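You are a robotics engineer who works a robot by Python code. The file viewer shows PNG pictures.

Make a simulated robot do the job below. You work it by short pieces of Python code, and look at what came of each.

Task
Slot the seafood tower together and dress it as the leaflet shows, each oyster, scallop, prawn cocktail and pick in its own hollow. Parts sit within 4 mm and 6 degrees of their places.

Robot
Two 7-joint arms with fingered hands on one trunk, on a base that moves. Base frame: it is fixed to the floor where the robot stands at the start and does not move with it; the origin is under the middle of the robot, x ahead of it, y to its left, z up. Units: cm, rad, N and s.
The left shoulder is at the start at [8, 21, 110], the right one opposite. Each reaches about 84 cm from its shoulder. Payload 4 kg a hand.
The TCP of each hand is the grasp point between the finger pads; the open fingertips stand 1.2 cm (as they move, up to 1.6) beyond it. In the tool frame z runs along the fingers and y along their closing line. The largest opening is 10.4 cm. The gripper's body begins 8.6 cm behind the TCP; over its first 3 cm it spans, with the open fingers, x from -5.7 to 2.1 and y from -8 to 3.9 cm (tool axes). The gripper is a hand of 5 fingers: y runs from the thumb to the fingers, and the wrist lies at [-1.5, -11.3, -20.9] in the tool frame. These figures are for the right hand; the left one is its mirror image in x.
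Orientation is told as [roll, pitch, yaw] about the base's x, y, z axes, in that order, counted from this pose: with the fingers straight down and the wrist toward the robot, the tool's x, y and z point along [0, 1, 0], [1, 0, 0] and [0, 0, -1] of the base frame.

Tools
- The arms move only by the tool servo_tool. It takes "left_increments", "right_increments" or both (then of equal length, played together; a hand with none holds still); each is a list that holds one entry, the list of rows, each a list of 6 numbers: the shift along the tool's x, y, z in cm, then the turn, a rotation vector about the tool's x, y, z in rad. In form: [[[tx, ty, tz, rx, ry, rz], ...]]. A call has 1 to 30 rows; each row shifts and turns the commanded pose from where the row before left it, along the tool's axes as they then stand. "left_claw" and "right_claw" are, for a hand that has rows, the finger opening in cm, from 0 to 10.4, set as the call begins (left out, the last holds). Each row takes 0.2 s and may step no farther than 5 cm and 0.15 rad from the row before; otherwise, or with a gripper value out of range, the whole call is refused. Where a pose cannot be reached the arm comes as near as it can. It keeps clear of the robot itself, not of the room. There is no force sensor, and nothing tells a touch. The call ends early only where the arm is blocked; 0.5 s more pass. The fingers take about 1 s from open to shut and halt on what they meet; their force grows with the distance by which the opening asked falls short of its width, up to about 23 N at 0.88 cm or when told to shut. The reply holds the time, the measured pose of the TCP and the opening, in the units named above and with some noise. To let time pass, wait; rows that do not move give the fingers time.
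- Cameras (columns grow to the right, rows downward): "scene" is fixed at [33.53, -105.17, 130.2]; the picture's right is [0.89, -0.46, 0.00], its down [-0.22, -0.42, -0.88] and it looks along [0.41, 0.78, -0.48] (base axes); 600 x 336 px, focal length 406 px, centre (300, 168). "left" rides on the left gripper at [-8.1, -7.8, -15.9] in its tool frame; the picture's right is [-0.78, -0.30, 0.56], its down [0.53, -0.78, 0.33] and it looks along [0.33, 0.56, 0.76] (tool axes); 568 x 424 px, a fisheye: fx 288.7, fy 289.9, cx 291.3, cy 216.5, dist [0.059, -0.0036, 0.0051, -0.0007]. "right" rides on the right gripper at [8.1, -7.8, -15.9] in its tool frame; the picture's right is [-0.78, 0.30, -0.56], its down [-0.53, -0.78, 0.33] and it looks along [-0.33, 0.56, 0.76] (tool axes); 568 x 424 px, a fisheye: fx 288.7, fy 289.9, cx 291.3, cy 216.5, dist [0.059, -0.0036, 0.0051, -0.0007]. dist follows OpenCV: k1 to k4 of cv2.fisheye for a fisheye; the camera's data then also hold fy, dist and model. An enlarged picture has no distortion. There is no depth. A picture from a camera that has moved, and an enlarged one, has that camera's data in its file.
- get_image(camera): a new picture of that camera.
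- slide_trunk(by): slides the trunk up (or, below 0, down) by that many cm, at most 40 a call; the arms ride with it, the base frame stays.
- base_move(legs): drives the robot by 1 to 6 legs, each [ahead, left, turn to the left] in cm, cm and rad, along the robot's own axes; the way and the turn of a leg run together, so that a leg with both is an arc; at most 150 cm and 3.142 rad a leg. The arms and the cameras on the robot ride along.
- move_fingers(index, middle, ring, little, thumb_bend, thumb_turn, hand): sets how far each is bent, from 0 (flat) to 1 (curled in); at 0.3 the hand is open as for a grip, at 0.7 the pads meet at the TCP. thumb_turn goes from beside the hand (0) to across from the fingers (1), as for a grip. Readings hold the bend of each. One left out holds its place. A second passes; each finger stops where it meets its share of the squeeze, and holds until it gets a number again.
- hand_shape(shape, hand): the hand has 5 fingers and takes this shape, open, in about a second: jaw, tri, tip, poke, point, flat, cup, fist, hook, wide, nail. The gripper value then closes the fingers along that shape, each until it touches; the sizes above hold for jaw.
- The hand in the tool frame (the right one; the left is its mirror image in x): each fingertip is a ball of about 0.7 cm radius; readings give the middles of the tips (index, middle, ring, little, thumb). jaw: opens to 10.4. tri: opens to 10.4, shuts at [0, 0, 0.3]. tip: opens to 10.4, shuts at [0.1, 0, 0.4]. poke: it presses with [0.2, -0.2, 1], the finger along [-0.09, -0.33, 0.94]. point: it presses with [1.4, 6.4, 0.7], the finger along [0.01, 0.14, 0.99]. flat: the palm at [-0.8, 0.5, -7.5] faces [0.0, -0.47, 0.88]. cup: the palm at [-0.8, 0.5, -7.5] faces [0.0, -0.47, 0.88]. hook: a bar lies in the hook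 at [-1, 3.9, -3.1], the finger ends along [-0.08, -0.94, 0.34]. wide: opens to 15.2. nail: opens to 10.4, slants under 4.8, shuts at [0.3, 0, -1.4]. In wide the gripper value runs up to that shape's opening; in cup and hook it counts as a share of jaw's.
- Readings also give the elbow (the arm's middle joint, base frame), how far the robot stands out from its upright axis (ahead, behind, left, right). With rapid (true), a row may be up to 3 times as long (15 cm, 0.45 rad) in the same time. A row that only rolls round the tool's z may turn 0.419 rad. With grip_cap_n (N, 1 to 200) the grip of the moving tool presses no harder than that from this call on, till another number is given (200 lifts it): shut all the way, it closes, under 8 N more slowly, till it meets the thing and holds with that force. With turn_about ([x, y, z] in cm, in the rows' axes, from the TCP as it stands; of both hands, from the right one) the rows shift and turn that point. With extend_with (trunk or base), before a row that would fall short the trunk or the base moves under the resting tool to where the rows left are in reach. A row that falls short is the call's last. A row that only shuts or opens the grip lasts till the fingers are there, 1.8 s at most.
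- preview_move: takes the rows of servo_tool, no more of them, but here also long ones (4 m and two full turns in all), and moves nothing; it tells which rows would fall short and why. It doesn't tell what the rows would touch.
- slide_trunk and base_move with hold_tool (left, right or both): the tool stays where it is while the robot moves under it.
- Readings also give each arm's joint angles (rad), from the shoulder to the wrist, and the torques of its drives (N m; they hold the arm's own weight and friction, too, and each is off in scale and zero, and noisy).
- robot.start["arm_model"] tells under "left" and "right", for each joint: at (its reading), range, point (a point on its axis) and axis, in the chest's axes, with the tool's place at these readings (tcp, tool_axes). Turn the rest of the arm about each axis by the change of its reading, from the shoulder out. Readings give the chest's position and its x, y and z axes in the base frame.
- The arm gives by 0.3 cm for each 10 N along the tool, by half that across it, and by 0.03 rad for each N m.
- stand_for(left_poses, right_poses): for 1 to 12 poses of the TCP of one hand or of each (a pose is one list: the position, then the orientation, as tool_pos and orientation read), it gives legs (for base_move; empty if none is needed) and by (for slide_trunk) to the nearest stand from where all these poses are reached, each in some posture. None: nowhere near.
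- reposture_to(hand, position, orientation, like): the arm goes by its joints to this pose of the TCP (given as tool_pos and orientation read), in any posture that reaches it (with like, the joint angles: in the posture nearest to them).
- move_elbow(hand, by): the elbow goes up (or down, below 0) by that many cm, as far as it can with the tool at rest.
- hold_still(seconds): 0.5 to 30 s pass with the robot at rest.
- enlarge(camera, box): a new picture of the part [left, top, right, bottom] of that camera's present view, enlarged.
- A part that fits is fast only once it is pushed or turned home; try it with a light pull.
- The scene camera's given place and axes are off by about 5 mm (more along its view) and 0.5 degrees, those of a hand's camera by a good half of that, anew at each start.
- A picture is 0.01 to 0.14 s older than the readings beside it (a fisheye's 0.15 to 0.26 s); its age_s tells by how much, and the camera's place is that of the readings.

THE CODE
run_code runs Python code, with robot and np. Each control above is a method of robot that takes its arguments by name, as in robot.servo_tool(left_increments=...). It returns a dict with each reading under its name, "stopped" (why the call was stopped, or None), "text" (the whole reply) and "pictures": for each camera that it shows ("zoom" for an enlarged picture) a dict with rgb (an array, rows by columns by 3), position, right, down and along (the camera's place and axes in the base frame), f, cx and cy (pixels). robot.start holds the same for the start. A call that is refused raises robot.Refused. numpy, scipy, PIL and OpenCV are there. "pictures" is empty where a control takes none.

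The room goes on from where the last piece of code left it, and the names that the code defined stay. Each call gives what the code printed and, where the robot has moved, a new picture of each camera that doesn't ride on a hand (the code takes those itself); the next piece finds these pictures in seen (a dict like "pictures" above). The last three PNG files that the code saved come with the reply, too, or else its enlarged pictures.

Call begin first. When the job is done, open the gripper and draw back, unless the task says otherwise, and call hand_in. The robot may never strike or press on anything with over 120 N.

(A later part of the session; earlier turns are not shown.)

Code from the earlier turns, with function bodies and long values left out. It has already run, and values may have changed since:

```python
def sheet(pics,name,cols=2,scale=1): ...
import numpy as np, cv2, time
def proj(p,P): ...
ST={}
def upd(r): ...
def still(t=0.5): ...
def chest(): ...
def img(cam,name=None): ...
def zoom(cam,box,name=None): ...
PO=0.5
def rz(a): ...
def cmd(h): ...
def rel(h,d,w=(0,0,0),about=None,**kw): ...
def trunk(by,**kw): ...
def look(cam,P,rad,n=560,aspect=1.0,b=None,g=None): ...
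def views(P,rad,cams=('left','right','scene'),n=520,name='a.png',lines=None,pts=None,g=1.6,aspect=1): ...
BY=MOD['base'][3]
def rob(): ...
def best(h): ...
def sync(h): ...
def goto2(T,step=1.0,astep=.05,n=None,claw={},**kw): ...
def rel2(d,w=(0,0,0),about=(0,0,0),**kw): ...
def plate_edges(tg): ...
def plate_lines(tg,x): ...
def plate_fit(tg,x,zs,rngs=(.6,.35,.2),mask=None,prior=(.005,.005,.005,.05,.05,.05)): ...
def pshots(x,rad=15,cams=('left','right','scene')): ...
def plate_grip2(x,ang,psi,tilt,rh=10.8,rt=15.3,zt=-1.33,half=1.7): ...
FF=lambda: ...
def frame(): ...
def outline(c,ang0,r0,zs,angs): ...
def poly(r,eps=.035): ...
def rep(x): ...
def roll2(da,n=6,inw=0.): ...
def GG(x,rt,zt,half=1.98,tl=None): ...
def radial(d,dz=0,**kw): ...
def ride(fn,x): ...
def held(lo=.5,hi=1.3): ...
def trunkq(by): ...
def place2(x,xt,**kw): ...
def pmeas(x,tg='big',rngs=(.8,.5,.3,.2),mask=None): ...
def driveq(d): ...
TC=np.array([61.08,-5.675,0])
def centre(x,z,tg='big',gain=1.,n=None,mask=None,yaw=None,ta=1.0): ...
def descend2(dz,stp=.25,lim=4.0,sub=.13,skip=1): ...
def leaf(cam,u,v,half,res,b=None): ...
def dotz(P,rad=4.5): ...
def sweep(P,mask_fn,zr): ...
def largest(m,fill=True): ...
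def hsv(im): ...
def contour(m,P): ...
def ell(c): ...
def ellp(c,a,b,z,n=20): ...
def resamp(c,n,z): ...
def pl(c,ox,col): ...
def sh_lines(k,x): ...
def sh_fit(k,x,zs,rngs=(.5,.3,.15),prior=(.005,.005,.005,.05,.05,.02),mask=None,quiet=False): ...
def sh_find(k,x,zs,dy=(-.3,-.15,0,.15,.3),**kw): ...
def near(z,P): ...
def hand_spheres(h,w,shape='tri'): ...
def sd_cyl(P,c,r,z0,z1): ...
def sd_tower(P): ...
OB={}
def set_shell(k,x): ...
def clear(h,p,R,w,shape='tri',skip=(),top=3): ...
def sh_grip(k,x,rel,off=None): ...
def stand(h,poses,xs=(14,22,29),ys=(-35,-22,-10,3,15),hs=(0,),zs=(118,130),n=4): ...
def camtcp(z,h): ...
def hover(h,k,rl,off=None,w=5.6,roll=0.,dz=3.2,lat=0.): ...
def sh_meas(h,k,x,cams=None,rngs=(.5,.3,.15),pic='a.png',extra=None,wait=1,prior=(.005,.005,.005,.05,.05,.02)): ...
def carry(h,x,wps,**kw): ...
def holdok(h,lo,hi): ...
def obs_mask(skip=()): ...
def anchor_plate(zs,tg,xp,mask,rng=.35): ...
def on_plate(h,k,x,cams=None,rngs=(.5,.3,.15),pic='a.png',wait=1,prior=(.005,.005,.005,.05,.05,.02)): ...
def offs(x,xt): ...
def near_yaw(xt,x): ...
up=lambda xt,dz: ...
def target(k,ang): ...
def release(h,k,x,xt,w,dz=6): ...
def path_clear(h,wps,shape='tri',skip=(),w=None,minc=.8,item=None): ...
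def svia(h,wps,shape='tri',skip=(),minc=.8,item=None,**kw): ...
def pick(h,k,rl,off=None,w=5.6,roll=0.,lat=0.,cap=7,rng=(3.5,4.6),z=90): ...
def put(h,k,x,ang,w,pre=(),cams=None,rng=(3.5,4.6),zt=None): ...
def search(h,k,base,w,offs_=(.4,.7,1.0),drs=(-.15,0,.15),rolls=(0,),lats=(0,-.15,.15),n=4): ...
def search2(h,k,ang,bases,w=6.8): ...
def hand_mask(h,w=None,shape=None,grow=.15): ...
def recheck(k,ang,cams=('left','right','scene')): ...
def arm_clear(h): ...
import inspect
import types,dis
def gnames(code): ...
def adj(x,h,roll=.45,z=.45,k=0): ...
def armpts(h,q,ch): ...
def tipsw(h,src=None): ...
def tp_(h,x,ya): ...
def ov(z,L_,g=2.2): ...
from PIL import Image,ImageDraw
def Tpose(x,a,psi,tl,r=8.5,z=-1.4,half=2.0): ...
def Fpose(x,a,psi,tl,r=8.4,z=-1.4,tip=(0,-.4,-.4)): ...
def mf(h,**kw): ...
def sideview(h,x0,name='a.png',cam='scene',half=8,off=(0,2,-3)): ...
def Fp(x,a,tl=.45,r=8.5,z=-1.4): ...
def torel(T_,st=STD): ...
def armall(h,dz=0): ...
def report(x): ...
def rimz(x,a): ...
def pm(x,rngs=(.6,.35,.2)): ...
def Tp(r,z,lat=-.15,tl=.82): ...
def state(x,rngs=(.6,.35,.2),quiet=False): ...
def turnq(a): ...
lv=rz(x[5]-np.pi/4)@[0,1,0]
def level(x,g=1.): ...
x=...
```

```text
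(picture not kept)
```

```python
plevel=level
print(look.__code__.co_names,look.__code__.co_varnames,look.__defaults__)
import gc
olds=[o for o in gc.get_objects() if isinstance(o,types.FunctionType) and o.__name__=='level' and o.__code__.co_argcount>=4]
print(olds)
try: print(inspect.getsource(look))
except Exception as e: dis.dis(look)
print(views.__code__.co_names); print(img('scene').keys())
```

```text
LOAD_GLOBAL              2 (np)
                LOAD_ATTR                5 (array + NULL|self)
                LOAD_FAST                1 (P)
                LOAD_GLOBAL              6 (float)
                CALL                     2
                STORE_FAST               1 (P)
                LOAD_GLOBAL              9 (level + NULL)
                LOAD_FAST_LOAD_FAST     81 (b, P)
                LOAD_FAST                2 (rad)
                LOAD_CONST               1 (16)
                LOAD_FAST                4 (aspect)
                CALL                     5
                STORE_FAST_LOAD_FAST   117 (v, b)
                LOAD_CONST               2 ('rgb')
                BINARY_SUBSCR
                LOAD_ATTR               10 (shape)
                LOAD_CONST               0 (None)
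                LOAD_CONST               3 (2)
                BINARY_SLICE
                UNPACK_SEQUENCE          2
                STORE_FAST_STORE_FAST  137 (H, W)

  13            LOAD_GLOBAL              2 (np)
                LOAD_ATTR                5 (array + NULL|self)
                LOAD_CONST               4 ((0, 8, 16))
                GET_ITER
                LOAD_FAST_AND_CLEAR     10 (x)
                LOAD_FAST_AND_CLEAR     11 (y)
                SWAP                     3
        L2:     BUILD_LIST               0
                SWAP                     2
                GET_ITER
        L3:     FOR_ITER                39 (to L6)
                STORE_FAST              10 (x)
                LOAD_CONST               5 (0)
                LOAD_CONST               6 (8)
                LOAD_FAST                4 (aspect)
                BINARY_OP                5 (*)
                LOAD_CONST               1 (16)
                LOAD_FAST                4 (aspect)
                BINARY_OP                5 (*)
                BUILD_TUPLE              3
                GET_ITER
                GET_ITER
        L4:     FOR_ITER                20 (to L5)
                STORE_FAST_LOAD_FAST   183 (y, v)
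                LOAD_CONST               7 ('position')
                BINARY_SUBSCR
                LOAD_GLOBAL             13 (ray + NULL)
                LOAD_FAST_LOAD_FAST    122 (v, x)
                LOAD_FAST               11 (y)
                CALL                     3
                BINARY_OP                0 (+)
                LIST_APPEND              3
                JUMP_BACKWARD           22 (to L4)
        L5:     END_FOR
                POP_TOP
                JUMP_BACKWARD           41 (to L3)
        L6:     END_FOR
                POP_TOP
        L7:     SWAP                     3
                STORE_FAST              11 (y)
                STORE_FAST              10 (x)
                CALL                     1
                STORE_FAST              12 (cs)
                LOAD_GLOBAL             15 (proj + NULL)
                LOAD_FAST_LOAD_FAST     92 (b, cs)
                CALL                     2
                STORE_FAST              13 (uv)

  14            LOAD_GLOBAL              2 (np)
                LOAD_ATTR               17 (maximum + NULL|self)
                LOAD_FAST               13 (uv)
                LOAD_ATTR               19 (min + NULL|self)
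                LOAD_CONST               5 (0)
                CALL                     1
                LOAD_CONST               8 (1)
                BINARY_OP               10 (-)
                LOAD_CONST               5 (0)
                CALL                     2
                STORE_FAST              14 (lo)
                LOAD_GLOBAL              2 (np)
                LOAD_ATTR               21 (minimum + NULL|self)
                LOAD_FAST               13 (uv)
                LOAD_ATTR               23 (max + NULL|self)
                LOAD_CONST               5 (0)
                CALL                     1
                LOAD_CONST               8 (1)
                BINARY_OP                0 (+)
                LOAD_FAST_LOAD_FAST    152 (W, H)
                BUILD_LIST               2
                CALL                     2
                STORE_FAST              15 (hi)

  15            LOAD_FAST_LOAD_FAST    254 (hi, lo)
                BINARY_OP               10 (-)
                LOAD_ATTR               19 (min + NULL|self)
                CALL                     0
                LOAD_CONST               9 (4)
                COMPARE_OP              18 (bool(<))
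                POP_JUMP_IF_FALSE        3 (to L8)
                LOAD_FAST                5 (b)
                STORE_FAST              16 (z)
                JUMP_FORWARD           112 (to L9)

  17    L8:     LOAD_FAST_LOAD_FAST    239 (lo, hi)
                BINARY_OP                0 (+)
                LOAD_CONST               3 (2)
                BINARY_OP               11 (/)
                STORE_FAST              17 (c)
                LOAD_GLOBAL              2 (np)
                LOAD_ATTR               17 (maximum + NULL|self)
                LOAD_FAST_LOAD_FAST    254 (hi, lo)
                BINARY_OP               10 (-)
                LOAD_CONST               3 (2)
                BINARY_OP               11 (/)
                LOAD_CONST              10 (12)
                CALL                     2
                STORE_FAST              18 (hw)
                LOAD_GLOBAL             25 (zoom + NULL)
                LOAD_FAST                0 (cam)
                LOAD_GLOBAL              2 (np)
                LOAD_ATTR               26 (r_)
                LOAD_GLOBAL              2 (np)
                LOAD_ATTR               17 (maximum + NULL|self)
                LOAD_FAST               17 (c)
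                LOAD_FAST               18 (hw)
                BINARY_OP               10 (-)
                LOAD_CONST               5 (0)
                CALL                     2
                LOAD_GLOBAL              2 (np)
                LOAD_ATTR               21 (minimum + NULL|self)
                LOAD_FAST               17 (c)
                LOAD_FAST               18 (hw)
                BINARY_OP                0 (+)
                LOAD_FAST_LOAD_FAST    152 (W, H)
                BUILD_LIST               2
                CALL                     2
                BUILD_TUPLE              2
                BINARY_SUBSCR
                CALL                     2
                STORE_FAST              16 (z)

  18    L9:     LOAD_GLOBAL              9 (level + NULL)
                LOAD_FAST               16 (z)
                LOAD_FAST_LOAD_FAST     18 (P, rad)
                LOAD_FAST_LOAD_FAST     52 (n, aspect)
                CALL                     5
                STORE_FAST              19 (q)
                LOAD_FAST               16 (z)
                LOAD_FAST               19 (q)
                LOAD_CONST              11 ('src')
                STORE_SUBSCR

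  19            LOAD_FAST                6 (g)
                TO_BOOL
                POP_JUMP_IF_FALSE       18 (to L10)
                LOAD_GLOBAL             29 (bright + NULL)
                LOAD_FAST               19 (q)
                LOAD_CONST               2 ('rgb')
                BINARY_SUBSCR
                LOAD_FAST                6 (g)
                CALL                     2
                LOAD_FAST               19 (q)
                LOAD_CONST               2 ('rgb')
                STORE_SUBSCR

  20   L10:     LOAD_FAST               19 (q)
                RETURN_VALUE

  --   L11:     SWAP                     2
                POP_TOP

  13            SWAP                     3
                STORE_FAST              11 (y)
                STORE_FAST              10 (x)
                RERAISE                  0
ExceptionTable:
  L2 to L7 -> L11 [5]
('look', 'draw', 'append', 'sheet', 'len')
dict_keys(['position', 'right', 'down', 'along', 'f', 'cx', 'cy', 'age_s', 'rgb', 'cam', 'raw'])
at 1433 s; pictures: none, as the robot has not moved
```

```python
import cv2
def level(z,P,rad,n,aspect=1):
    pos=np.array(z['position'],float); d=np.array(P,float)-pos; L=np.linalg.norm(d); a=d/L; r=np.cross(a,[0,0,1.])
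    if np.linalg.norm(r)<.05: r=np.array(z['right'],float)-a*np.dot(z['right'],a)
    r/=np.linalg.norm(r); dn=np.cross(a,r); f=n/2*L/rad; m=int(n*aspect)
    u,v=np.meshgrid(np.arange(n)+.5-n/2,np.arange(m)+.5-m/2); Pn=pos+(a+u.reshape(-1,1)/f*r+v.reshape(-1,1)/f*dn)*L
    uv=(proj(z,Pn)-PO).astype(np.float32).reshape(m,n,2)
    rgb=cv2.remap(np.ascontiguousarray(z['rgb']),uv[...,0],uv[...,1],cv2.INTER_CUBIC)
    return dict(position=pos,right=r,down=dn,along=a,f=f,cx=n/2,cy=m/2,rgb=rgb,cam=z.get('cam'))
print(PO)
SAFE={k_:v_ for k_,v_ in globals().items() if isinstance(v_,types.FunctionType) or k_ in('R0','BY','BC','TC','TCx','xBig','CT','QR','PO','MOD')}
def guard():
    ch_=[k_ for k_,v_ in SAFE.items() if globals().get(k_) is not v_]
    if ch_: print('CHANGED',ch_)
views(x[:3],14,cams=('left','right','scene'),n=600,lines=plate_lines('small',x))
```

```text
0.5
at 1433 s; pictures: a.png
```

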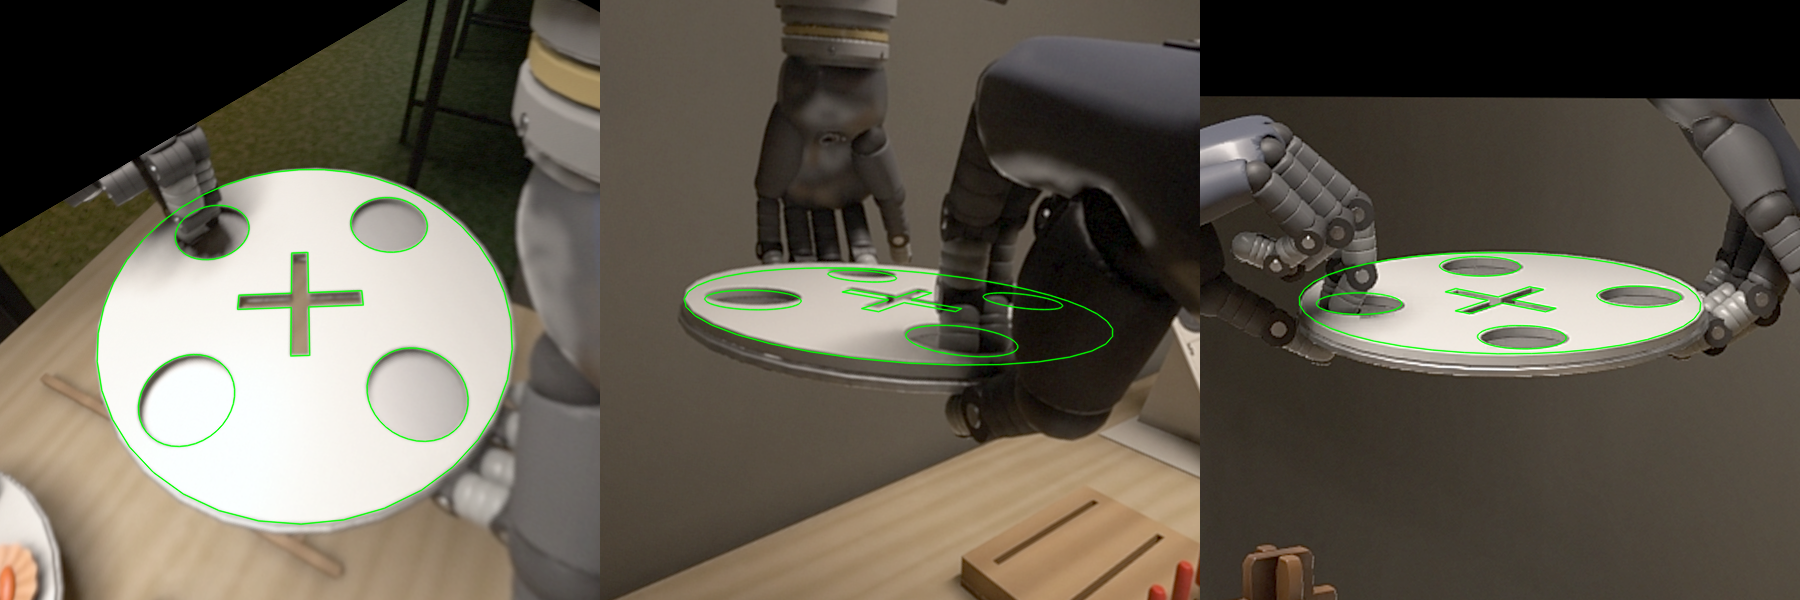

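```python
x=plevel(x,.6)
def carry_to(x,xy,yaw):
    rb=rob(); dth=yaw-x[5]; rn=np.array(xy)-(rz(dth)@np.r_[x[:2]-rb[:2],0])[:2]; v=rz(-rb[2]-dth/2)@np.r_[rn-rb[:2],0]
    def fn():
        r=upd(robot.base_move(legs=[[float(v[0]),float(v[1]),float(dth)]]))
        if r['stopped']: raise RuntimeError(r['text'])
    return ride(fn,x)
xa=x.copy()
for t in np.linspace(0,1,11)[1:6]:
    x=carry_to(x,xa[:2]+t*(TC[:2]-xa[:2]),xa[5]+t*(BY-xa[5])); x=state(x,(.9,.6,.35,.2))
print(rob(),armall('right'),armall('left'))
```

```text
fit small [ 80.512  24.229 105.969] [0.0183, -0.0266, 0.5816] med 0.015 in 0.89 [80, 4, 87]
    F [ 8.07 -0.04 -1.96] thumb [ 8.56 -0.35 -2.01] fing [7.72 0.1  0.18] tilt far-up 0.006 left-up 0.032
open 6.18 0.73
 fit small [ 78.452  21.23  105.975] [0.0191, -0.0253, 0.5456] med 0.016 in 0.93 [79, 50, 85]
    F [ 8.06 -0.06 -1.98] thumb [ 8.51 -0.32 -1.94] fing [7.7  0.07 0.23] tilt far-up 0.004 left-up 0.031
open 6.11 0.73
 fit small [ 76.768  18.385 105.936] [0.0198, -0.0256, 0.5153] med 0.015 in 0.91 [81, 54, 87]
    F [ 8.02 -0.07 -2.  ] thumb [ 8.59 -0.25 -1.86] fing [7.76 0.18 0.27] tilt far-up 0.004 left-up 0.032
open 6.27 0.77
 fit small [ 74.857  15.283 105.818] [0.026, -0.0176, 0.4713] med 0.019 in 0.86 [80, 36, 88]
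    F [ 7.96 -0.12 -1.76] thumb [ 8.62 -0.13 -1.91] fing [7.81 0.32 0.19] tilt far-up -0.006 left-up 0.031
open 6.27 0.73
 fit small [ 72.612  12.313 105.929] [0.0226, -0.0258, 0.442] med 0.019 in 0.80 [79, 50, 68]
    F [ 8.09 -0.18 -1.92] thumb [ 8.42 -0.23 -1.91] fing [7.56 0.13 0.21] tilt far-up 0.002 left-up 0.034
open 6.3 0.71
 fit small [ 70.767   9.398 105.983] [0.0294, -0.0244, 0.4045] med 0.022 in 0.74 [79, 27, 57]
    F [ 8.11 -0.23 -1.89] thumb [ 8.36 -0.05 -2.  ] fing [7.53 0.29 0.15] tilt far-up -0.004 left-up 0.038
[22.71  10.4   -0.276] ([(30.9, 'tower'), (33.9, 'O4')], np.float64(111.9)) ([(32.2, 'tower'), (44.2, 'P0')], np.float64(125.1))
at 1447 s; pictures: scene, none.png
```

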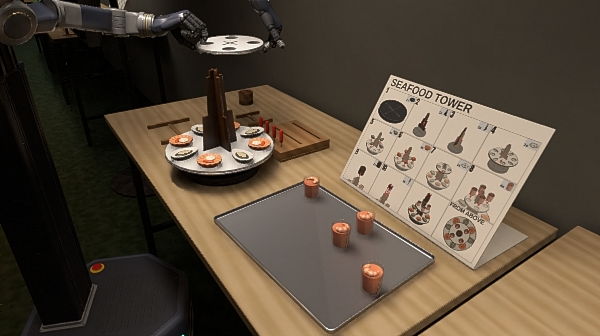

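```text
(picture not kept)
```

```python
for t in np.linspace(0,1,11)[6:]:
    x=carry_to(x,xa[:2]+t*(TC[:2]-xa[:2]),xa[5]+t*(BY-xa[5])); x=state(x,(.9,.6,.35,.2))
print(rob(),armall('right'),armall('left'),TC,BY)
views(np.r_[TC[:2],103.5],12,cams=('left','right','scene'),n=600)
```

```text
open 6.31 0.74
 fit small [ 68.969   6.265 105.92 ] [0.0219, -0.026, 0.3706] med 0.016 in 0.91 [79, 56, 84]
    F [ 7.97 -0.19 -1.92] thumb [ 8.6  -0.17 -1.89] fing [7.66 0.17 0.23] tilt far-up 0.003 left-up 0.034
open 6.4 0.74
 fit small [ 66.64    3.282 105.913] [0.0242, -0.0179, 0.3396] med 0.017 in 0.86 [78, 43, 83]
    F [ 8.1 -0.1 -2. ] thumb [ 8.53 -0.08 -1.96] fing [7.6  0.26 0.13] tilt far-up -0.004 left-up 0.030
open 6.31 0.67
 fit small [ 64.955   0.146 105.831] [0.0368, -0.0079, 0.2922] med 0.017 in 0.91 [82, 45, 87]
    F [ 8.04  0.02 -1.9 ] thumb [ 8.57 -0.09 -1.74] fing [7.76 0.18 0.24] tilt far-up -0.020 left-up 0.032
open 6.28 0.7
 fit small [ 62.913  -2.441 105.901] [0.0295, -0.0112, 0.2676] med 0.017 in 0.87 [77, 57, 62]
    F [ 8.16 -0.1  -2.01] thumb [ 8.34 -0.12 -1.91] fing [7.52 0.2  0.09] tilt far-up -0.013 left-up 0.029
open 6.31 0.69
 fit small [ 61.189  -5.791 105.874] [0.0326, -0.0085, 0.2283] med 0.017 in 0.85 [72, 53, 76]
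    F [ 8.08  0.02 -1.94] thumb [ 8.49 -0.26 -1.85] fing [7.66 0.08 0.13] tilt far-up -0.017 left-up 0.029
[14.42   3.67  -0.449] ([(30.1, 'tower'), (32.8, 'S4')], np.float64(112.0)) ([(24.5, 'tower'), (42.4, 'O4')], np.float64(125.0)) [61.08  -5.675  0.   ] 0.22789317221447522
at 1459 s; pictures: scene, none.png, a.png
```

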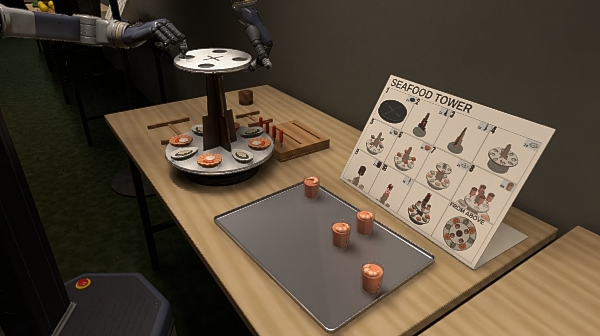

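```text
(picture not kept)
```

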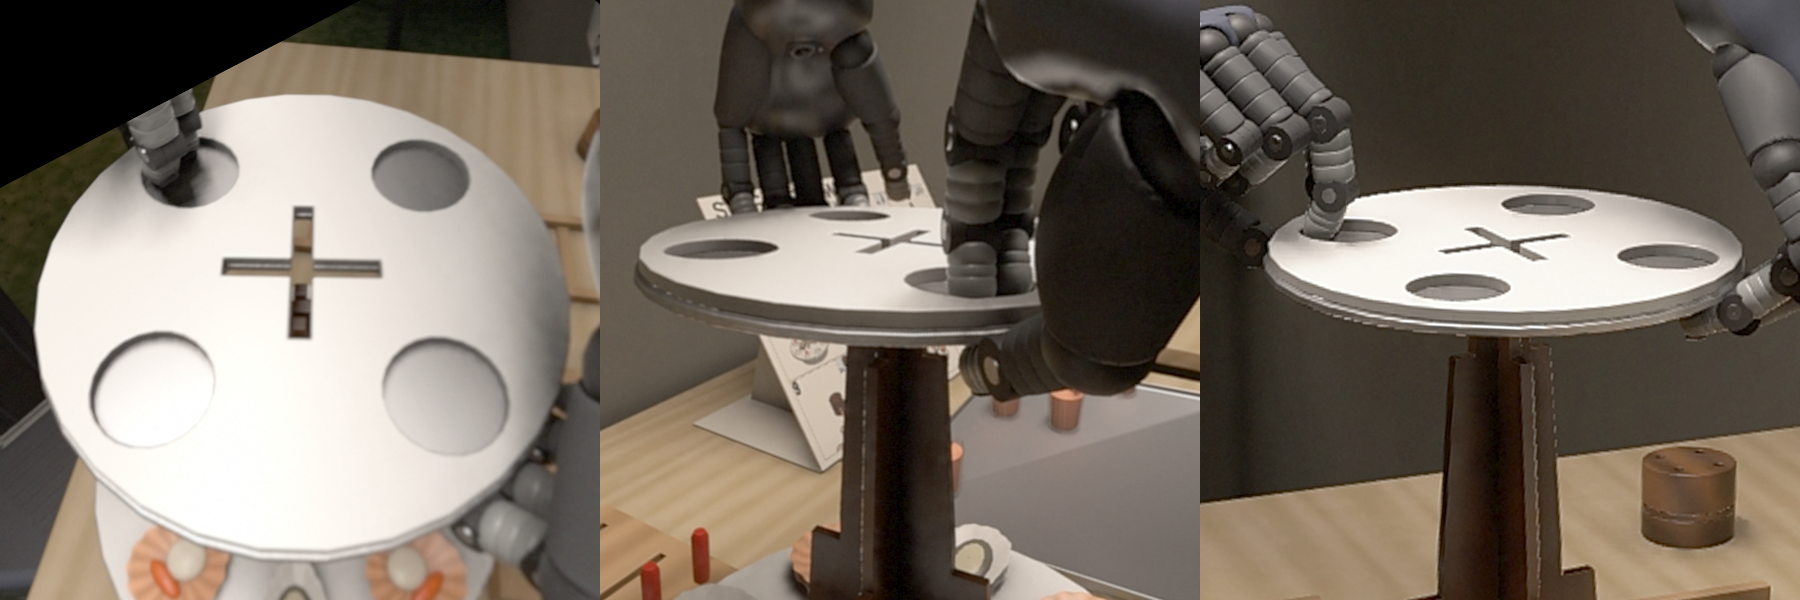

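```python
x=ride(lambda:trunkq(-1.5),x); x=state(x)
def cen(x,z,g=1.,ta=1.):
    xt=np.r_[x[:2]+g*(TC[:2]-x[:2]),z,x[3:5]*(1-ta),x[5]+g*(BY-x[5])]; place2(x,xt,n=max(3,int(abs(z-x[2])/.2)))
    x=state(xt); print('    off',(rz(-BY)@(x[:3]-TC))[:2].round(3),'z %.2f yaw %.4f'%(x[2],x[5]-BY)); return x
x=cen(x,104.3); x=cen(x,104.25,.5,.5)
E=[]
for dz in(.1,-.1,.1,-.1):
    rel2([0,0,dz],n=2); x=state(x+[0,0,dz,0,0,0]); E.append(x.copy())
E=np.array(E); print((E[:,:2]-TC[:2]).round(2),E[:,3:].mean(0)-[0,0,BY])
views(np.r_[TC[:2],103.5],4,cams=('left','right','scene'),n=600,lines=plate_lines('small',x))
```

```text
open 6.17 0.67
 fit small [ 61.223  -5.646 104.445] [0.0256, -0.0131, 0.2262] med 0.017 in 0.78 [73, 53, 83]
    F [ 8.19 -0.06 -1.93] thumb [ 8.62 -0.25 -1.86] fing [7.73 0.14 0.17] tilt far-up -0.009 left-up 0.027
 fit small [ 60.976  -5.663 104.346] [0.0076, -0.0075, 0.2256] med 0.017 in 0.82 [74, 40, 33]
    F [ 8.22 -0.13 -2.09] thumb [ 8.25 -0.16 -1.84] fing [7.48 0.18 0.16] tilt far-up -0.000 left-up 0.011
    off [-0.098  0.035] z 104.35 yaw -0.0023
 fit small [ 61.237  -5.607 104.149] [-0.0008, 0.0065, 0.2369] med 0.012 in 0.88 [76, 54, 78]
    F [ 8.06 -0.32 -1.94] thumb [ 8.5  -0.24 -1.82] fing [7.74 0.12 0.17] tilt far-up -0.004 left-up -0.005
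    off [0.168 0.031] z 104.15 yaw 0.0090
 fit small [ 61.223  -5.752 104.283] [-0.0013, 0.0066, 0.2331] med 0.013 in 0.85 [76, 54, 78]
    F [ 8.04 -0.16 -1.88] thumb [ 8.68 -0.27 -1.86] fing [7.81 0.09 0.19] tilt far-up -0.004 left-up -0.006
 fit small [ 61.18   -5.635 104.246] [-0.0069, 0.0013, 0.2314] med 0.018 in 0.88 [75, 6, 72]
    F [ 8.21 -0.16 -2.02] thumb [ 8.67 -0.29 -2.01] fing [7.77 0.12 0.08] tilt far-up 0.004 left-up -0.006
 fit small [ 61.143  -5.74  104.385] [-0.0099, 0.0058, 0.2341] med 0.014 in 0.89 [76, 45, 63]
    F [ 8.12 -0.14 -2.09] thumb [ 8.81 -0.32 -1.99] fing [7.88 0.1  0.11] tilt far-up 0.003 left-up -0.011
 fit small [ 61.056  -5.543 104.226] [0.0027, 0.0092, 0.2388] med 0.016 in 0.86 [74, 8, 66]
    F [ 8.26 -0.19 -1.98] thumb [ 8.36 -0.18 -1.93] fing [7.57 0.22 0.16] tilt far-up -0.008 left-up -0.005
[[ 0.14 -0.08]
 [ 0.1   0.04]
 [ 0.06 -0.07]
 [-0.02  0.13]] [-0.004  0.006  0.006]
at 1470 s; pictures: scene, none.png, a.png
```

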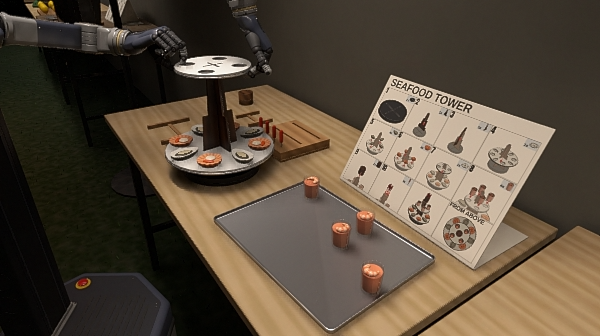

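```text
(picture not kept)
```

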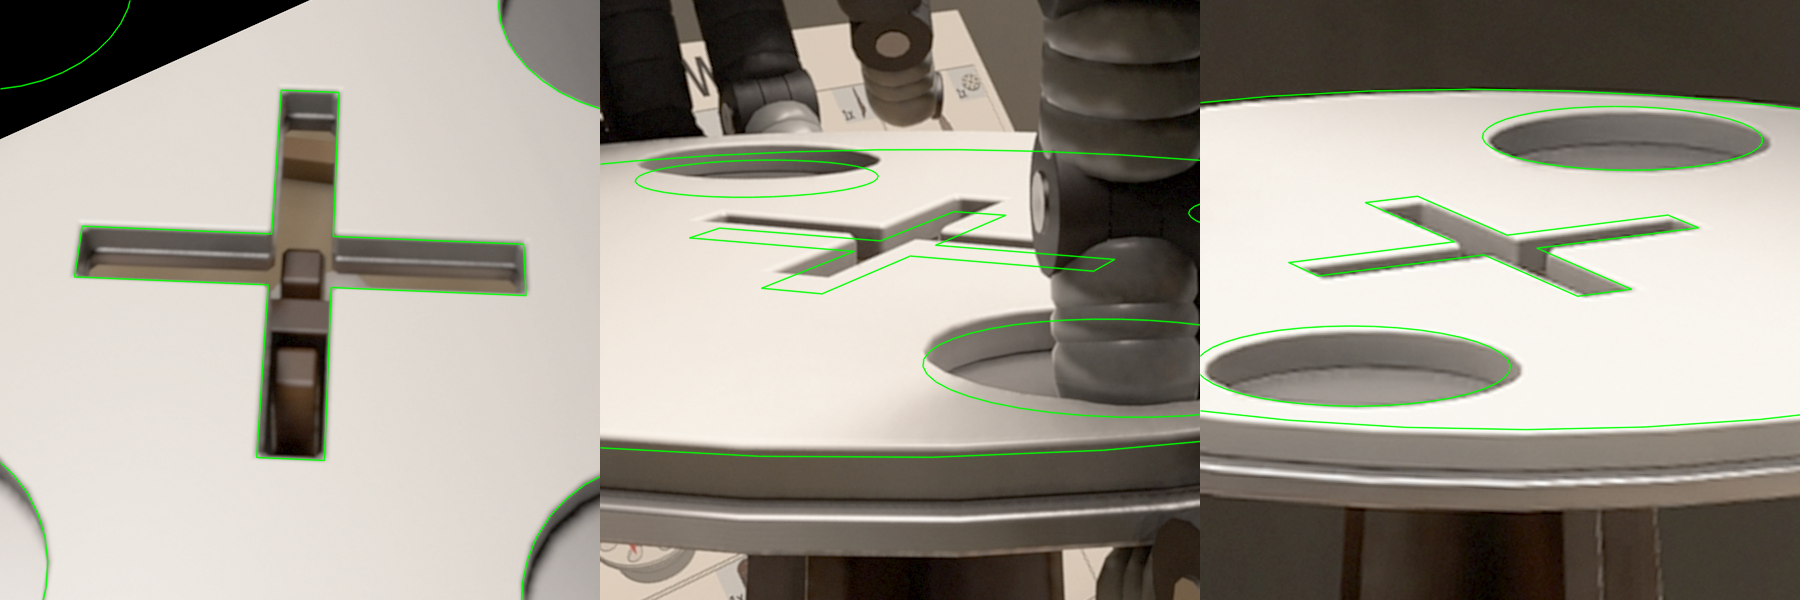

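```python
x=E.mean(0); x[2]=104.23; xt=np.r_[TC[:2],104.1,0,0,BY]; place2(x,xt,n=3); x=xt.copy()
for i in range(4):
    rel2([0,0,-.25],n=3); xe=x+[0,0,-.25,0,0,0]; x=state(xe); print('   lag',round(x[2]-(104.1-.25*(i+1)),2))
    if x[2]-(104.1-.25*(i+1))>.3: break
views(np.r_[TC[:2],103.2],4,cams=('left','right','scene'),n=600)
```

```text
fit small [ 60.864  -5.67  103.818] [0.0029, -0.0125, 0.229] med 0.016 in 0.88 [74, 49, 65]
    F [ 8.27 -0.14 -2.11] thumb [ 8.41 -0.27 -2.  ] fing [7.74 0.06 0.11] tilt far-up 0.007 left-up 0.011
   lag -0.03
 fit small [ 61.127  -5.841 103.466] [0.0095, -0.0135, 0.2316] med 0.016 in 0.88 [75, 50, 85]
    F [ 8.09 -0.16 -1.99] thumb [ 8.55 -0.3  -1.88] fing [7.88 0.02 0.26] tilt far-up 0.003 left-up 0.016
   lag -0.13
 fit small [ 61.107  -5.576 103.308] [0.0043, -0.0208, 0.2426] med 0.020 in 0.80 [75, 49, 73]
    F [ 8.13 -0.4  -1.95] thumb [ 8.58 -0.24 -1.87] fing [7.95 0.07 0.25] tilt far-up 0.012 left-up 0.018
   lag -0.04
 fit small [ 60.991  -5.688 103.126] [-0.0004, -0.0218, 0.23] med 0.020 in 0.90 [74, 34, 77]
    F [ 8.29 -0.28 -1.98] thumb [ 8.45 -0.25 -1.93] fing [7.77 0.07 0.17] tilt far-up 0.016 left-up 0.015
   lag 0.03
at 1478 s; pictures: scene, none.png, a.png
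```

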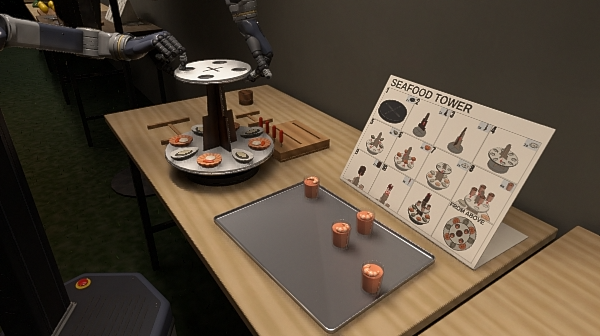

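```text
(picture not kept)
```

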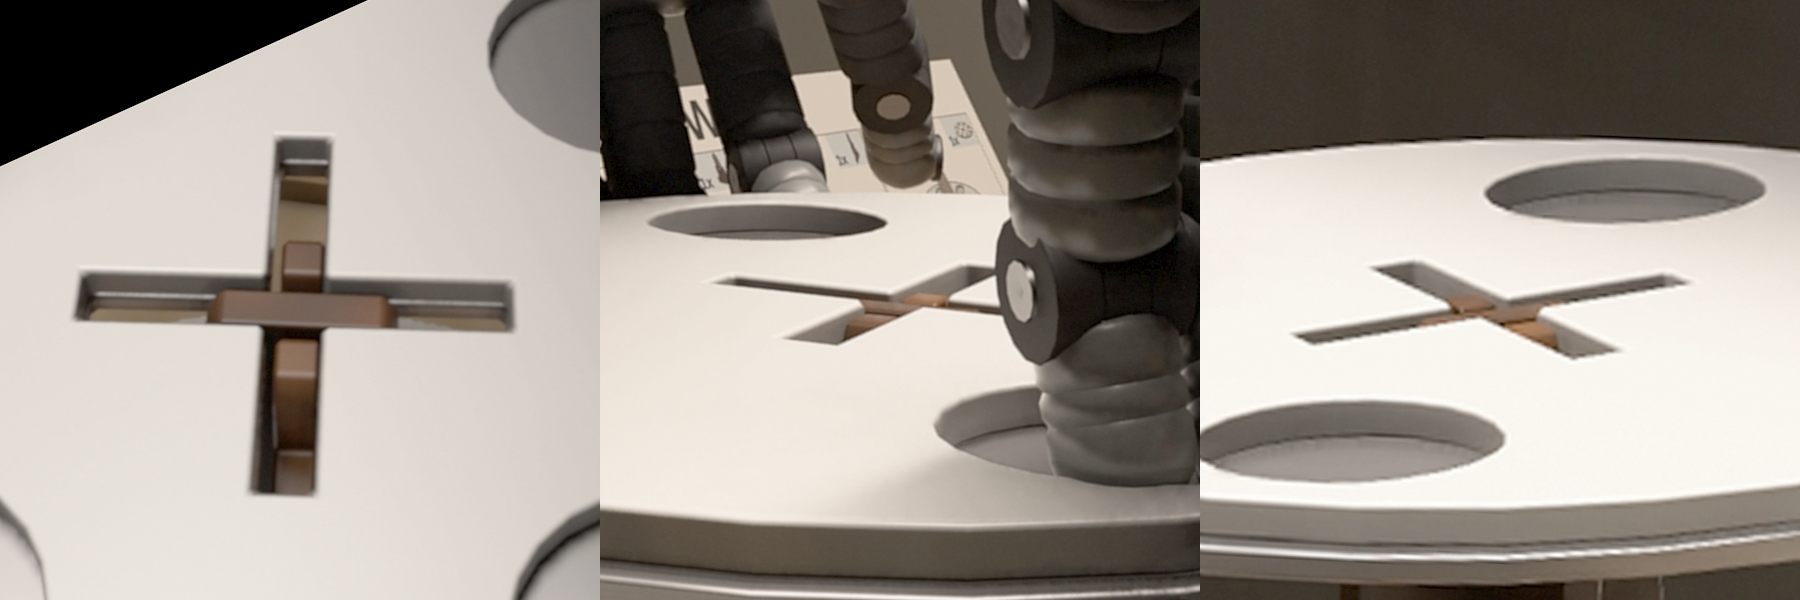

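```python
q=look('left',np.r_[TC[:2],103.2],4,100,1,g=1.6); print(q['right'])
rel2(.07*q['right']+[0,0,-.3],n=3); ze=102.8; x=state(x+[0,0,-.3,0,0,0])
def stepdown(x,ze,dz,tr=False):
    if tr:
        z0=chest()[0][2]; x=ride(lambda:trunkq(-dz),x)
    else: rel2([0,0,-dz],n=max(3,int(dz/.12))); x=x+[0,0,-dz,0,0,0]
    ze-=dz; x=state(x); print('   z %.2f lag %.2f'%(x[2],x[2]-ze),'off',(x[:2]-TC[:2]).round(2),'yaw %.3f'%(x[5]-BY))
    if x[2]-ze>.35: raise RuntimeError('lagging')
    return x,ze
for dz in(.35,.35,.4,.6): x,ze=stepdown(x,ze,dz)
for dz in(1,1.5,1.5): x,ze=stepdown(x,ze,dz,True)
views(np.r_[TC[:2],x[2]+3],11,cams=('left','right','scene'),n=600)
```

```text
[ 0.961  0.275 -0.   ]
 fit small [ 61.072  -5.738 102.715] [0.0048, -0.0153, 0.2341] med 0.016 in 0.82 [74, 49, 60]
    F [ 8.21 -0.23 -2.  ] thumb [ 8.37 -0.25 -1.96] fing [7.72 0.07 0.14] tilt far-up 0.007 left-up 0.014
 fit small [ 61.246  -5.764 102.304] [0.0046, -0.0123, 0.238] med 0.015 in 0.91 [74, 50, 80]
    F [ 8.12 -0.24 -1.85] thumb [ 8.63 -0.3  -1.89] fing [7.98 0.03 0.2 ] tilt far-up 0.005 left-up 0.012
   z 102.30 lag -0.15 off [ 0.17 -0.09] yaw 0.010
 fit small [ 61.169  -5.616 102.075] [-0.0033, -0.0146, 0.238] med 0.011 in 0.93 [71, 50, 55]
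    F [ 8.17 -0.31 -1.91] thumb [ 8.61 -0.28 -1.9 ] fing [7.95 0.05 0.19] tilt far-up 0.013 left-up 0.008
   z 102.07 lag -0.03 off [0.09 0.06] yaw 0.010
 fit small [ 61.149  -5.596 101.663] [0.014, -0.0136, 0.2283] med 0.026 in 0.77 [70, 25, 57]
    F [ 8.24 -0.29 -1.84] thumb [ 8.38 -0.17 -2.02] fing [7.75 0.13 0.08] tilt far-up -0.000 left-up 0.020
   z 101.66 lag -0.04 off [0.07 0.08] yaw 0.000
 fit small [ 61.207  -5.704 101.053] [-0.0089, -0.0133, 0.2269] med 0.019 in 0.77 [66, 39, 41]
    F [ 8.17 -0.12 -1.94] thumb [ 8.77 -0.23 -1.87] fing [8.1  0.1  0.22] tilt far-up 0.016 left-up 0.003
   z 101.05 lag -0.05 off [ 0.13 -0.03] yaw -0.001
open 6.13 0.75
 fit small [61.307 -5.82  99.957] [-0.0052, -0.0104, 0.2287] med 0.030 in 0.69 [52, 34, 43]
    F [ 8.03 -0.26 -1.94] thumb [ 8.72 -0.3  -1.86] fing [8.06 0.03 0.23] tilt far-up 0.011 left-up 0.004
   z 99.96 lag -0.14 off [ 0.23 -0.15] yaw 0.001
open 6.33 0.76
 fit small [61.045 -5.666 98.524] [0.0044, -0.0115, 0.2296] med 0.023 in 0.77 [45, 34, 48]
    F [ 8.27 -0.24 -1.98] thumb [ 8.38 -0.28 -1.99] fing [7.7  0.08 0.15] tilt far-up 0.005 left-up 0.011
   z 98.52 lag -0.08 off [-0.03  0.01] yaw 0.002
open 6.14 0.73
 fit small [61.223 -5.656 97.025] [-0.0008, -0.0128, 0.2362] med 0.024 in 0.91 [44, 42, 59]
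    F [ 8.15 -0.3  -2.03] thumb [ 8.56 -0.26 -1.9 ] fing [7.91 0.06 0.21] tilt far-up 0.010 left-up 0.009
   z 97.03 lag -0.07 off [0.14 0.02] yaw 0.008
at 1492 s; pictures: scene, none.png, a.png
```

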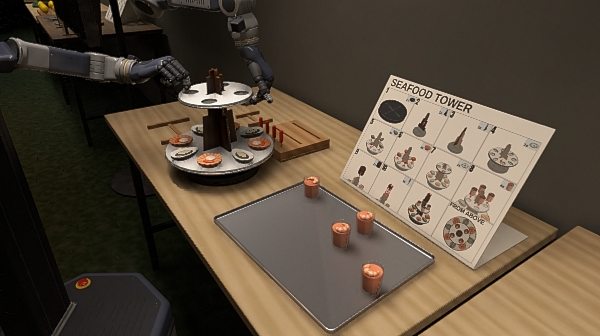

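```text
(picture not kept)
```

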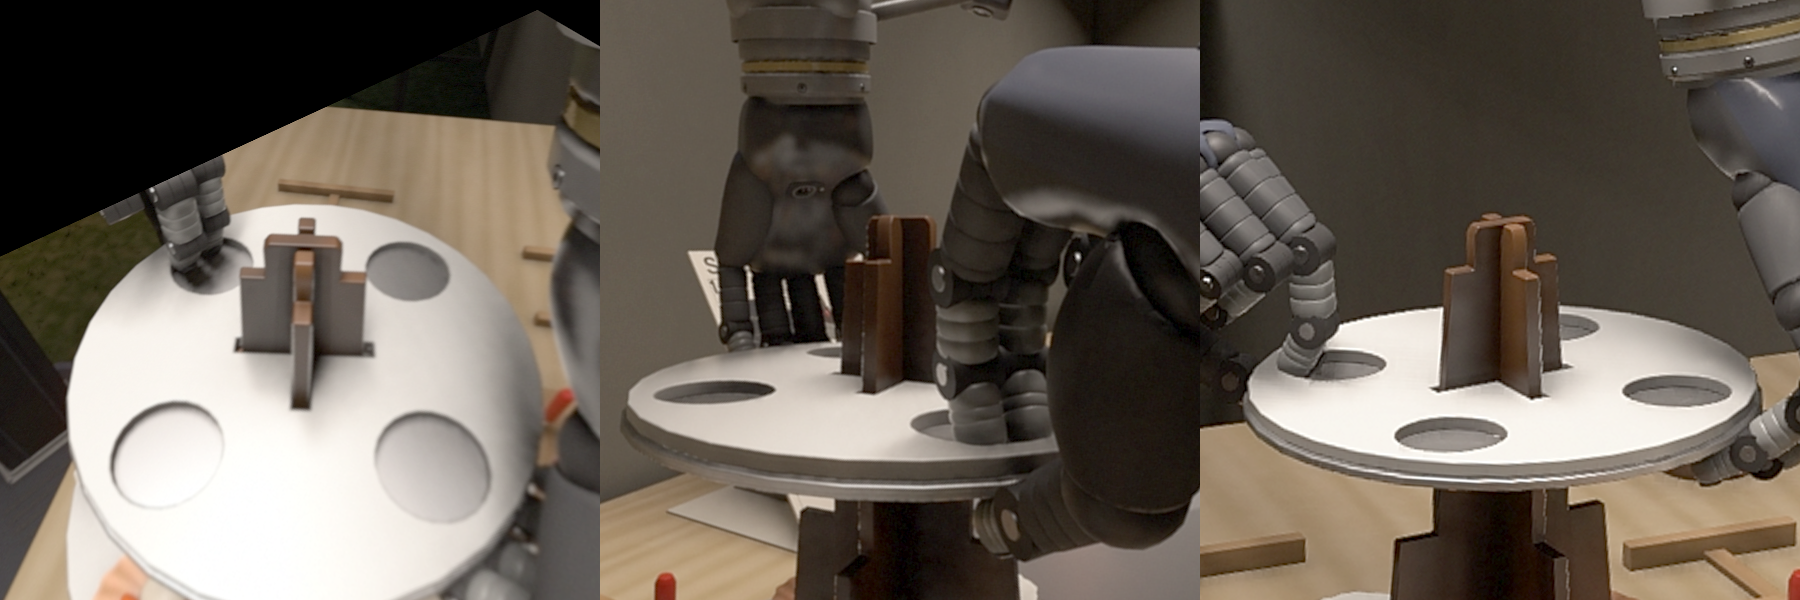

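```python
for dz in(1.5,1.5,1.0): x,ze=stepdown(x,ze,dz,True)
x,ze=stepdown(x,ze,.4); print(x[2])
rel2([0,0,-(x[2]-92.42)-.1],n=4); x=pmeas(np.r_[TC[:2],92.42,0,0,BY],'small',(.5,.35,.2),hand_mask('right'))
views(np.r_[TC[:2],x[2]+1],11,cams=('left','right','scene'),n=600)
```

```text
open 6.34 0.75
 fit small [61.055 -5.554 95.504] [0.0018, -0.0151, 0.2265] med 0.022 in 0.81 [38, 29, 28]
    F [ 8.3  -0.24 -1.91] thumb [ 8.44 -0.18 -1.94] fing [7.78 0.18 0.24] tilt far-up 0.009 left-up 0.012
   z 95.50 lag -0.10 off [-0.02  0.12] yaw -0.001
open 6.13 0.75
 fit small [61.051 -5.702 94.138] [-0.0127, -0.0132, 0.2355] med 0.017 in 0.91 [36, 33, 57]
    F [ 8.14 -0.2  -2.07] thumb [ 8.61 -0.31 -1.94] fing [7.96 0.04 0.19] tilt far-up 0.018 left-up 0.000
   z 94.14 lag 0.04 off [-0.03 -0.03] yaw 0.008
open 6.2 0.75
 fit small [61.225 -5.676 92.928] [-0.0088, -0.0085, 0.2448] med 0.034 in 0.70 [36, 28, 55]
    F [ 8.14 -0.34 -1.86] thumb [ 8.66 -0.31 -1.91] fing [7.96 0.07 0.24] tilt far-up 0.012 left-up -0.000
   z 92.93 lag -0.17 off [ 0.14 -0.  ] yaw 0.017
 fit small [61.133 -5.754 92.627] [-0.0229, -0.0151, 0.2243] med 0.031 in 0.70 [34, 33, 43]
    F [ 8.2  -0.14 -2.09] thumb [ 8.72 -0.3  -1.89] fing [7.98 0.08 0.24] tilt far-up 0.027 left-up -0.005
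   z 92.63 lag -0.07 off [ 0.05 -0.08] yaw -0.004
92.62706032623673
 fit small [61.107 -5.666 92.454] [-0.009, -0.0096, 0.2372] med 0.017 in 0.89 [35, 37, 51]
at 1501 s; pictures: scene, none.png, a.png
```

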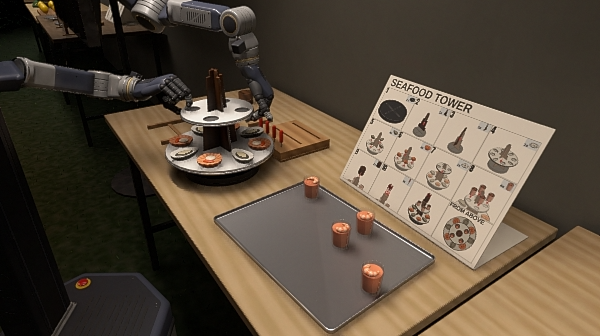

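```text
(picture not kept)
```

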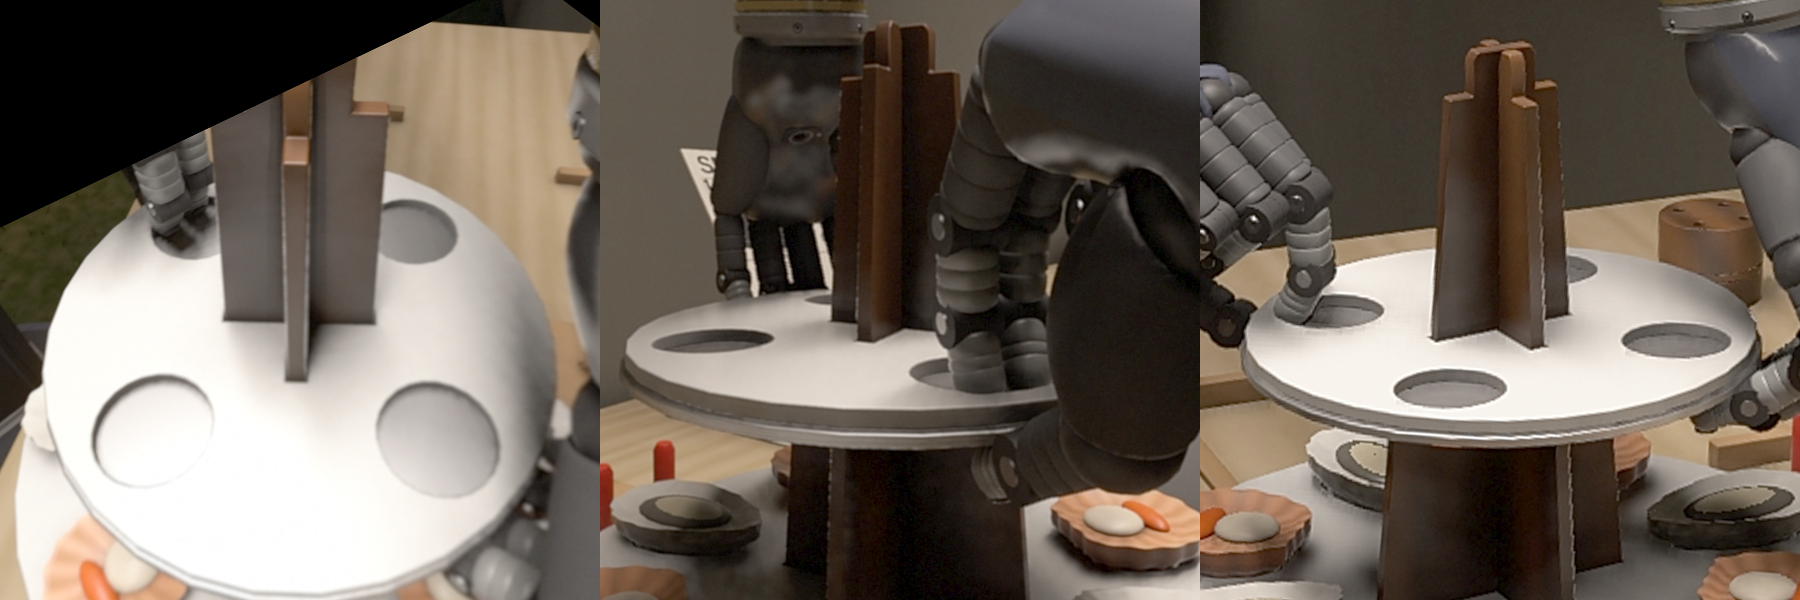

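```python
mf('right',index=.62,middle=.62,thumb_bend=.55); still(); print(ST['right_fingertips'])
ef=rz(BY-np.pi/4)@[1,0,0]
goto2({'left':(cmd('left')[0]+.4*ef+[0,0,-.6],cmd('left')[1]),'right':(cmd('right')[0]-.2*ef+[0,0,-.2],cmd('right')[1])},n=4)
mf('right',index=.5,middle=.5); still()
goto2({'left':(cmd('left')[0]+3.2*ef,cmd('left')[1]),'right':(cmd('right')[0]-4*ef,cmd('right')[1])},step=.7)
xSm=pmeas(np.r_[TC[:2],92.42,0,0,BY],'small',(.5,.35,.2),hand_mask('right'))
views(np.r_[TC[:2],92],16,cams=('left','right','scene'),n=600)
```

```text
[[0.63, 1.7, 0.3], [-1.04, 1.48, 0.44], [-2.45, -0.7, -5.56], [-3.54, -0.85, -6.23], [-0.11, -2.94, 0.03]]
 fit small [61.057 -5.823 92.47 ] [-0.0003, -0.0031, 0.2304] med 0.016 in 0.84 [35, 61]
at 1508 s; pictures: scene, none.png, a.png
```

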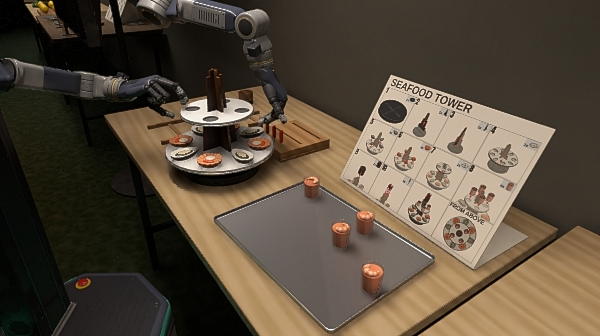

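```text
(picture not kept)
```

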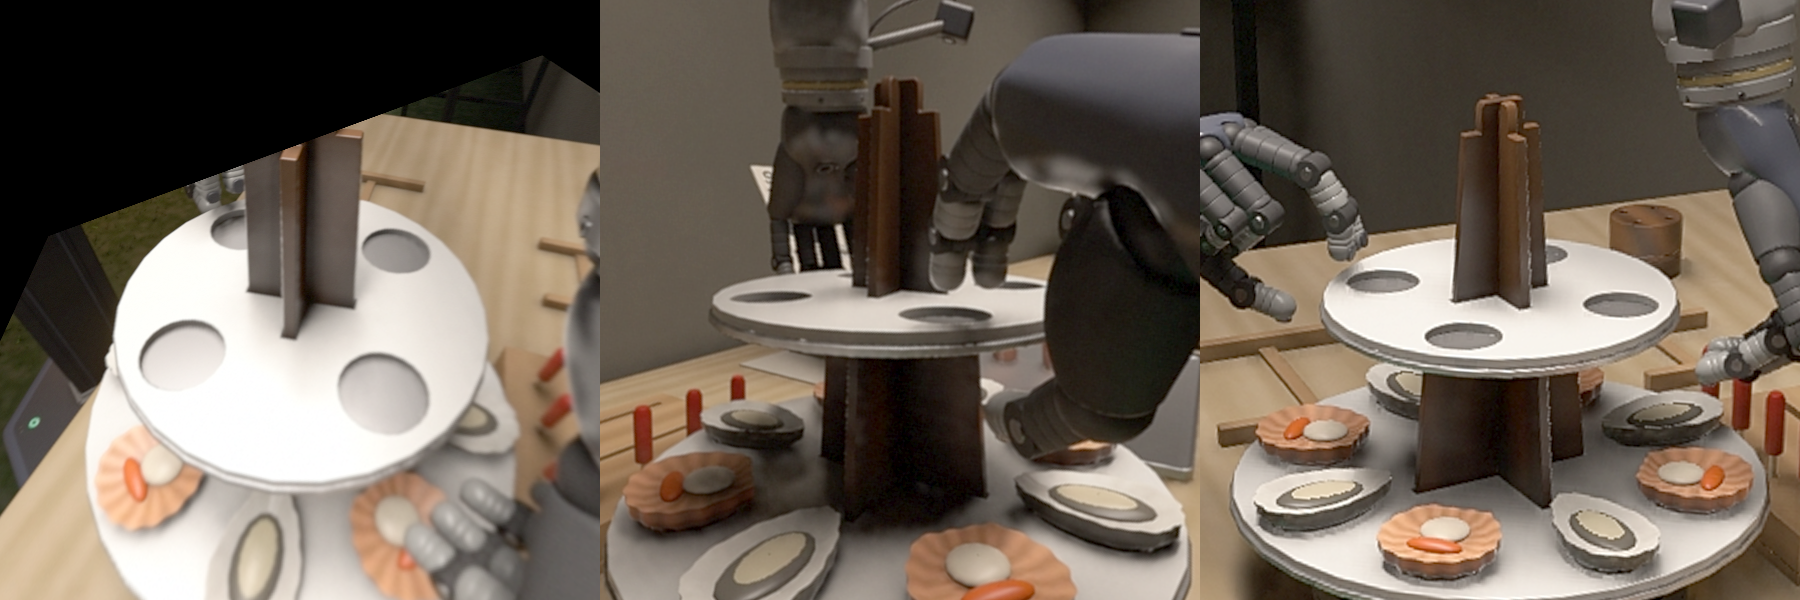

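```python
guard()
trunk(13); still(1); sync('left'); sync('right')
OB['small']=lambda P:sd_cyl(P,TC[:2],9.5,91.3,92.5)
OB['big']=lambda P:sd_cyl(P,TC[:2],15.2,75,82)
print(cmd('left')[0],cmd('right')[0],chest()[0])
z1=zoom('scene',[395,185,445,240]); z2=zoom('scene',[435,205,490,260]); z3=zoom('scene',[365,172,410,222]); z4=zoom('scene',[440,170,505,225])
ims=[cv2.resize(z['rgb'],None,fx=700/z['rgb'].shape[0],fy=700/z['rgb'].shape[0],interpolation=cv2.INTER_CUBIC) for z in(z4,z1,z2)]
Image.fromarray(np.hstack(ims)).save('a.png')
```

```text
trunk None right hand out of reach, approached as far as the arm can: row 1 [14.55, 4.12, 146.31]
[ 70.434 -13.019 101.569] [ 51.761   0.249 103.765] [ 14.53   4.13 146.32]
at 1512 s; pictures: scene
```

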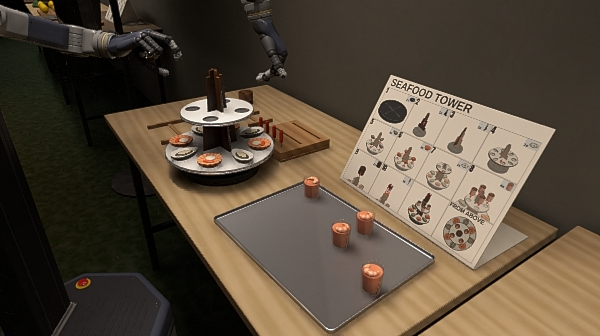

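```python
print([i.shape for i in ims])
sheet([cv2.resize(i,None,fx=.8,fy=.8,interpolation=cv2.INTER_AREA) for i in ims],'b.png',cols=3)
```

```text
[(700, 1250, 3), (700, 1250, 3), (700, 1250, 3)]
at 1512 s; pictures: none, as the robot has not moved
```

```python
sheet([i[:,275:975][::1,::1].copy() for i in ims],'a.png',cols=3,scale=.85)
```

```text
at 1512 s; pictures: a.png
```

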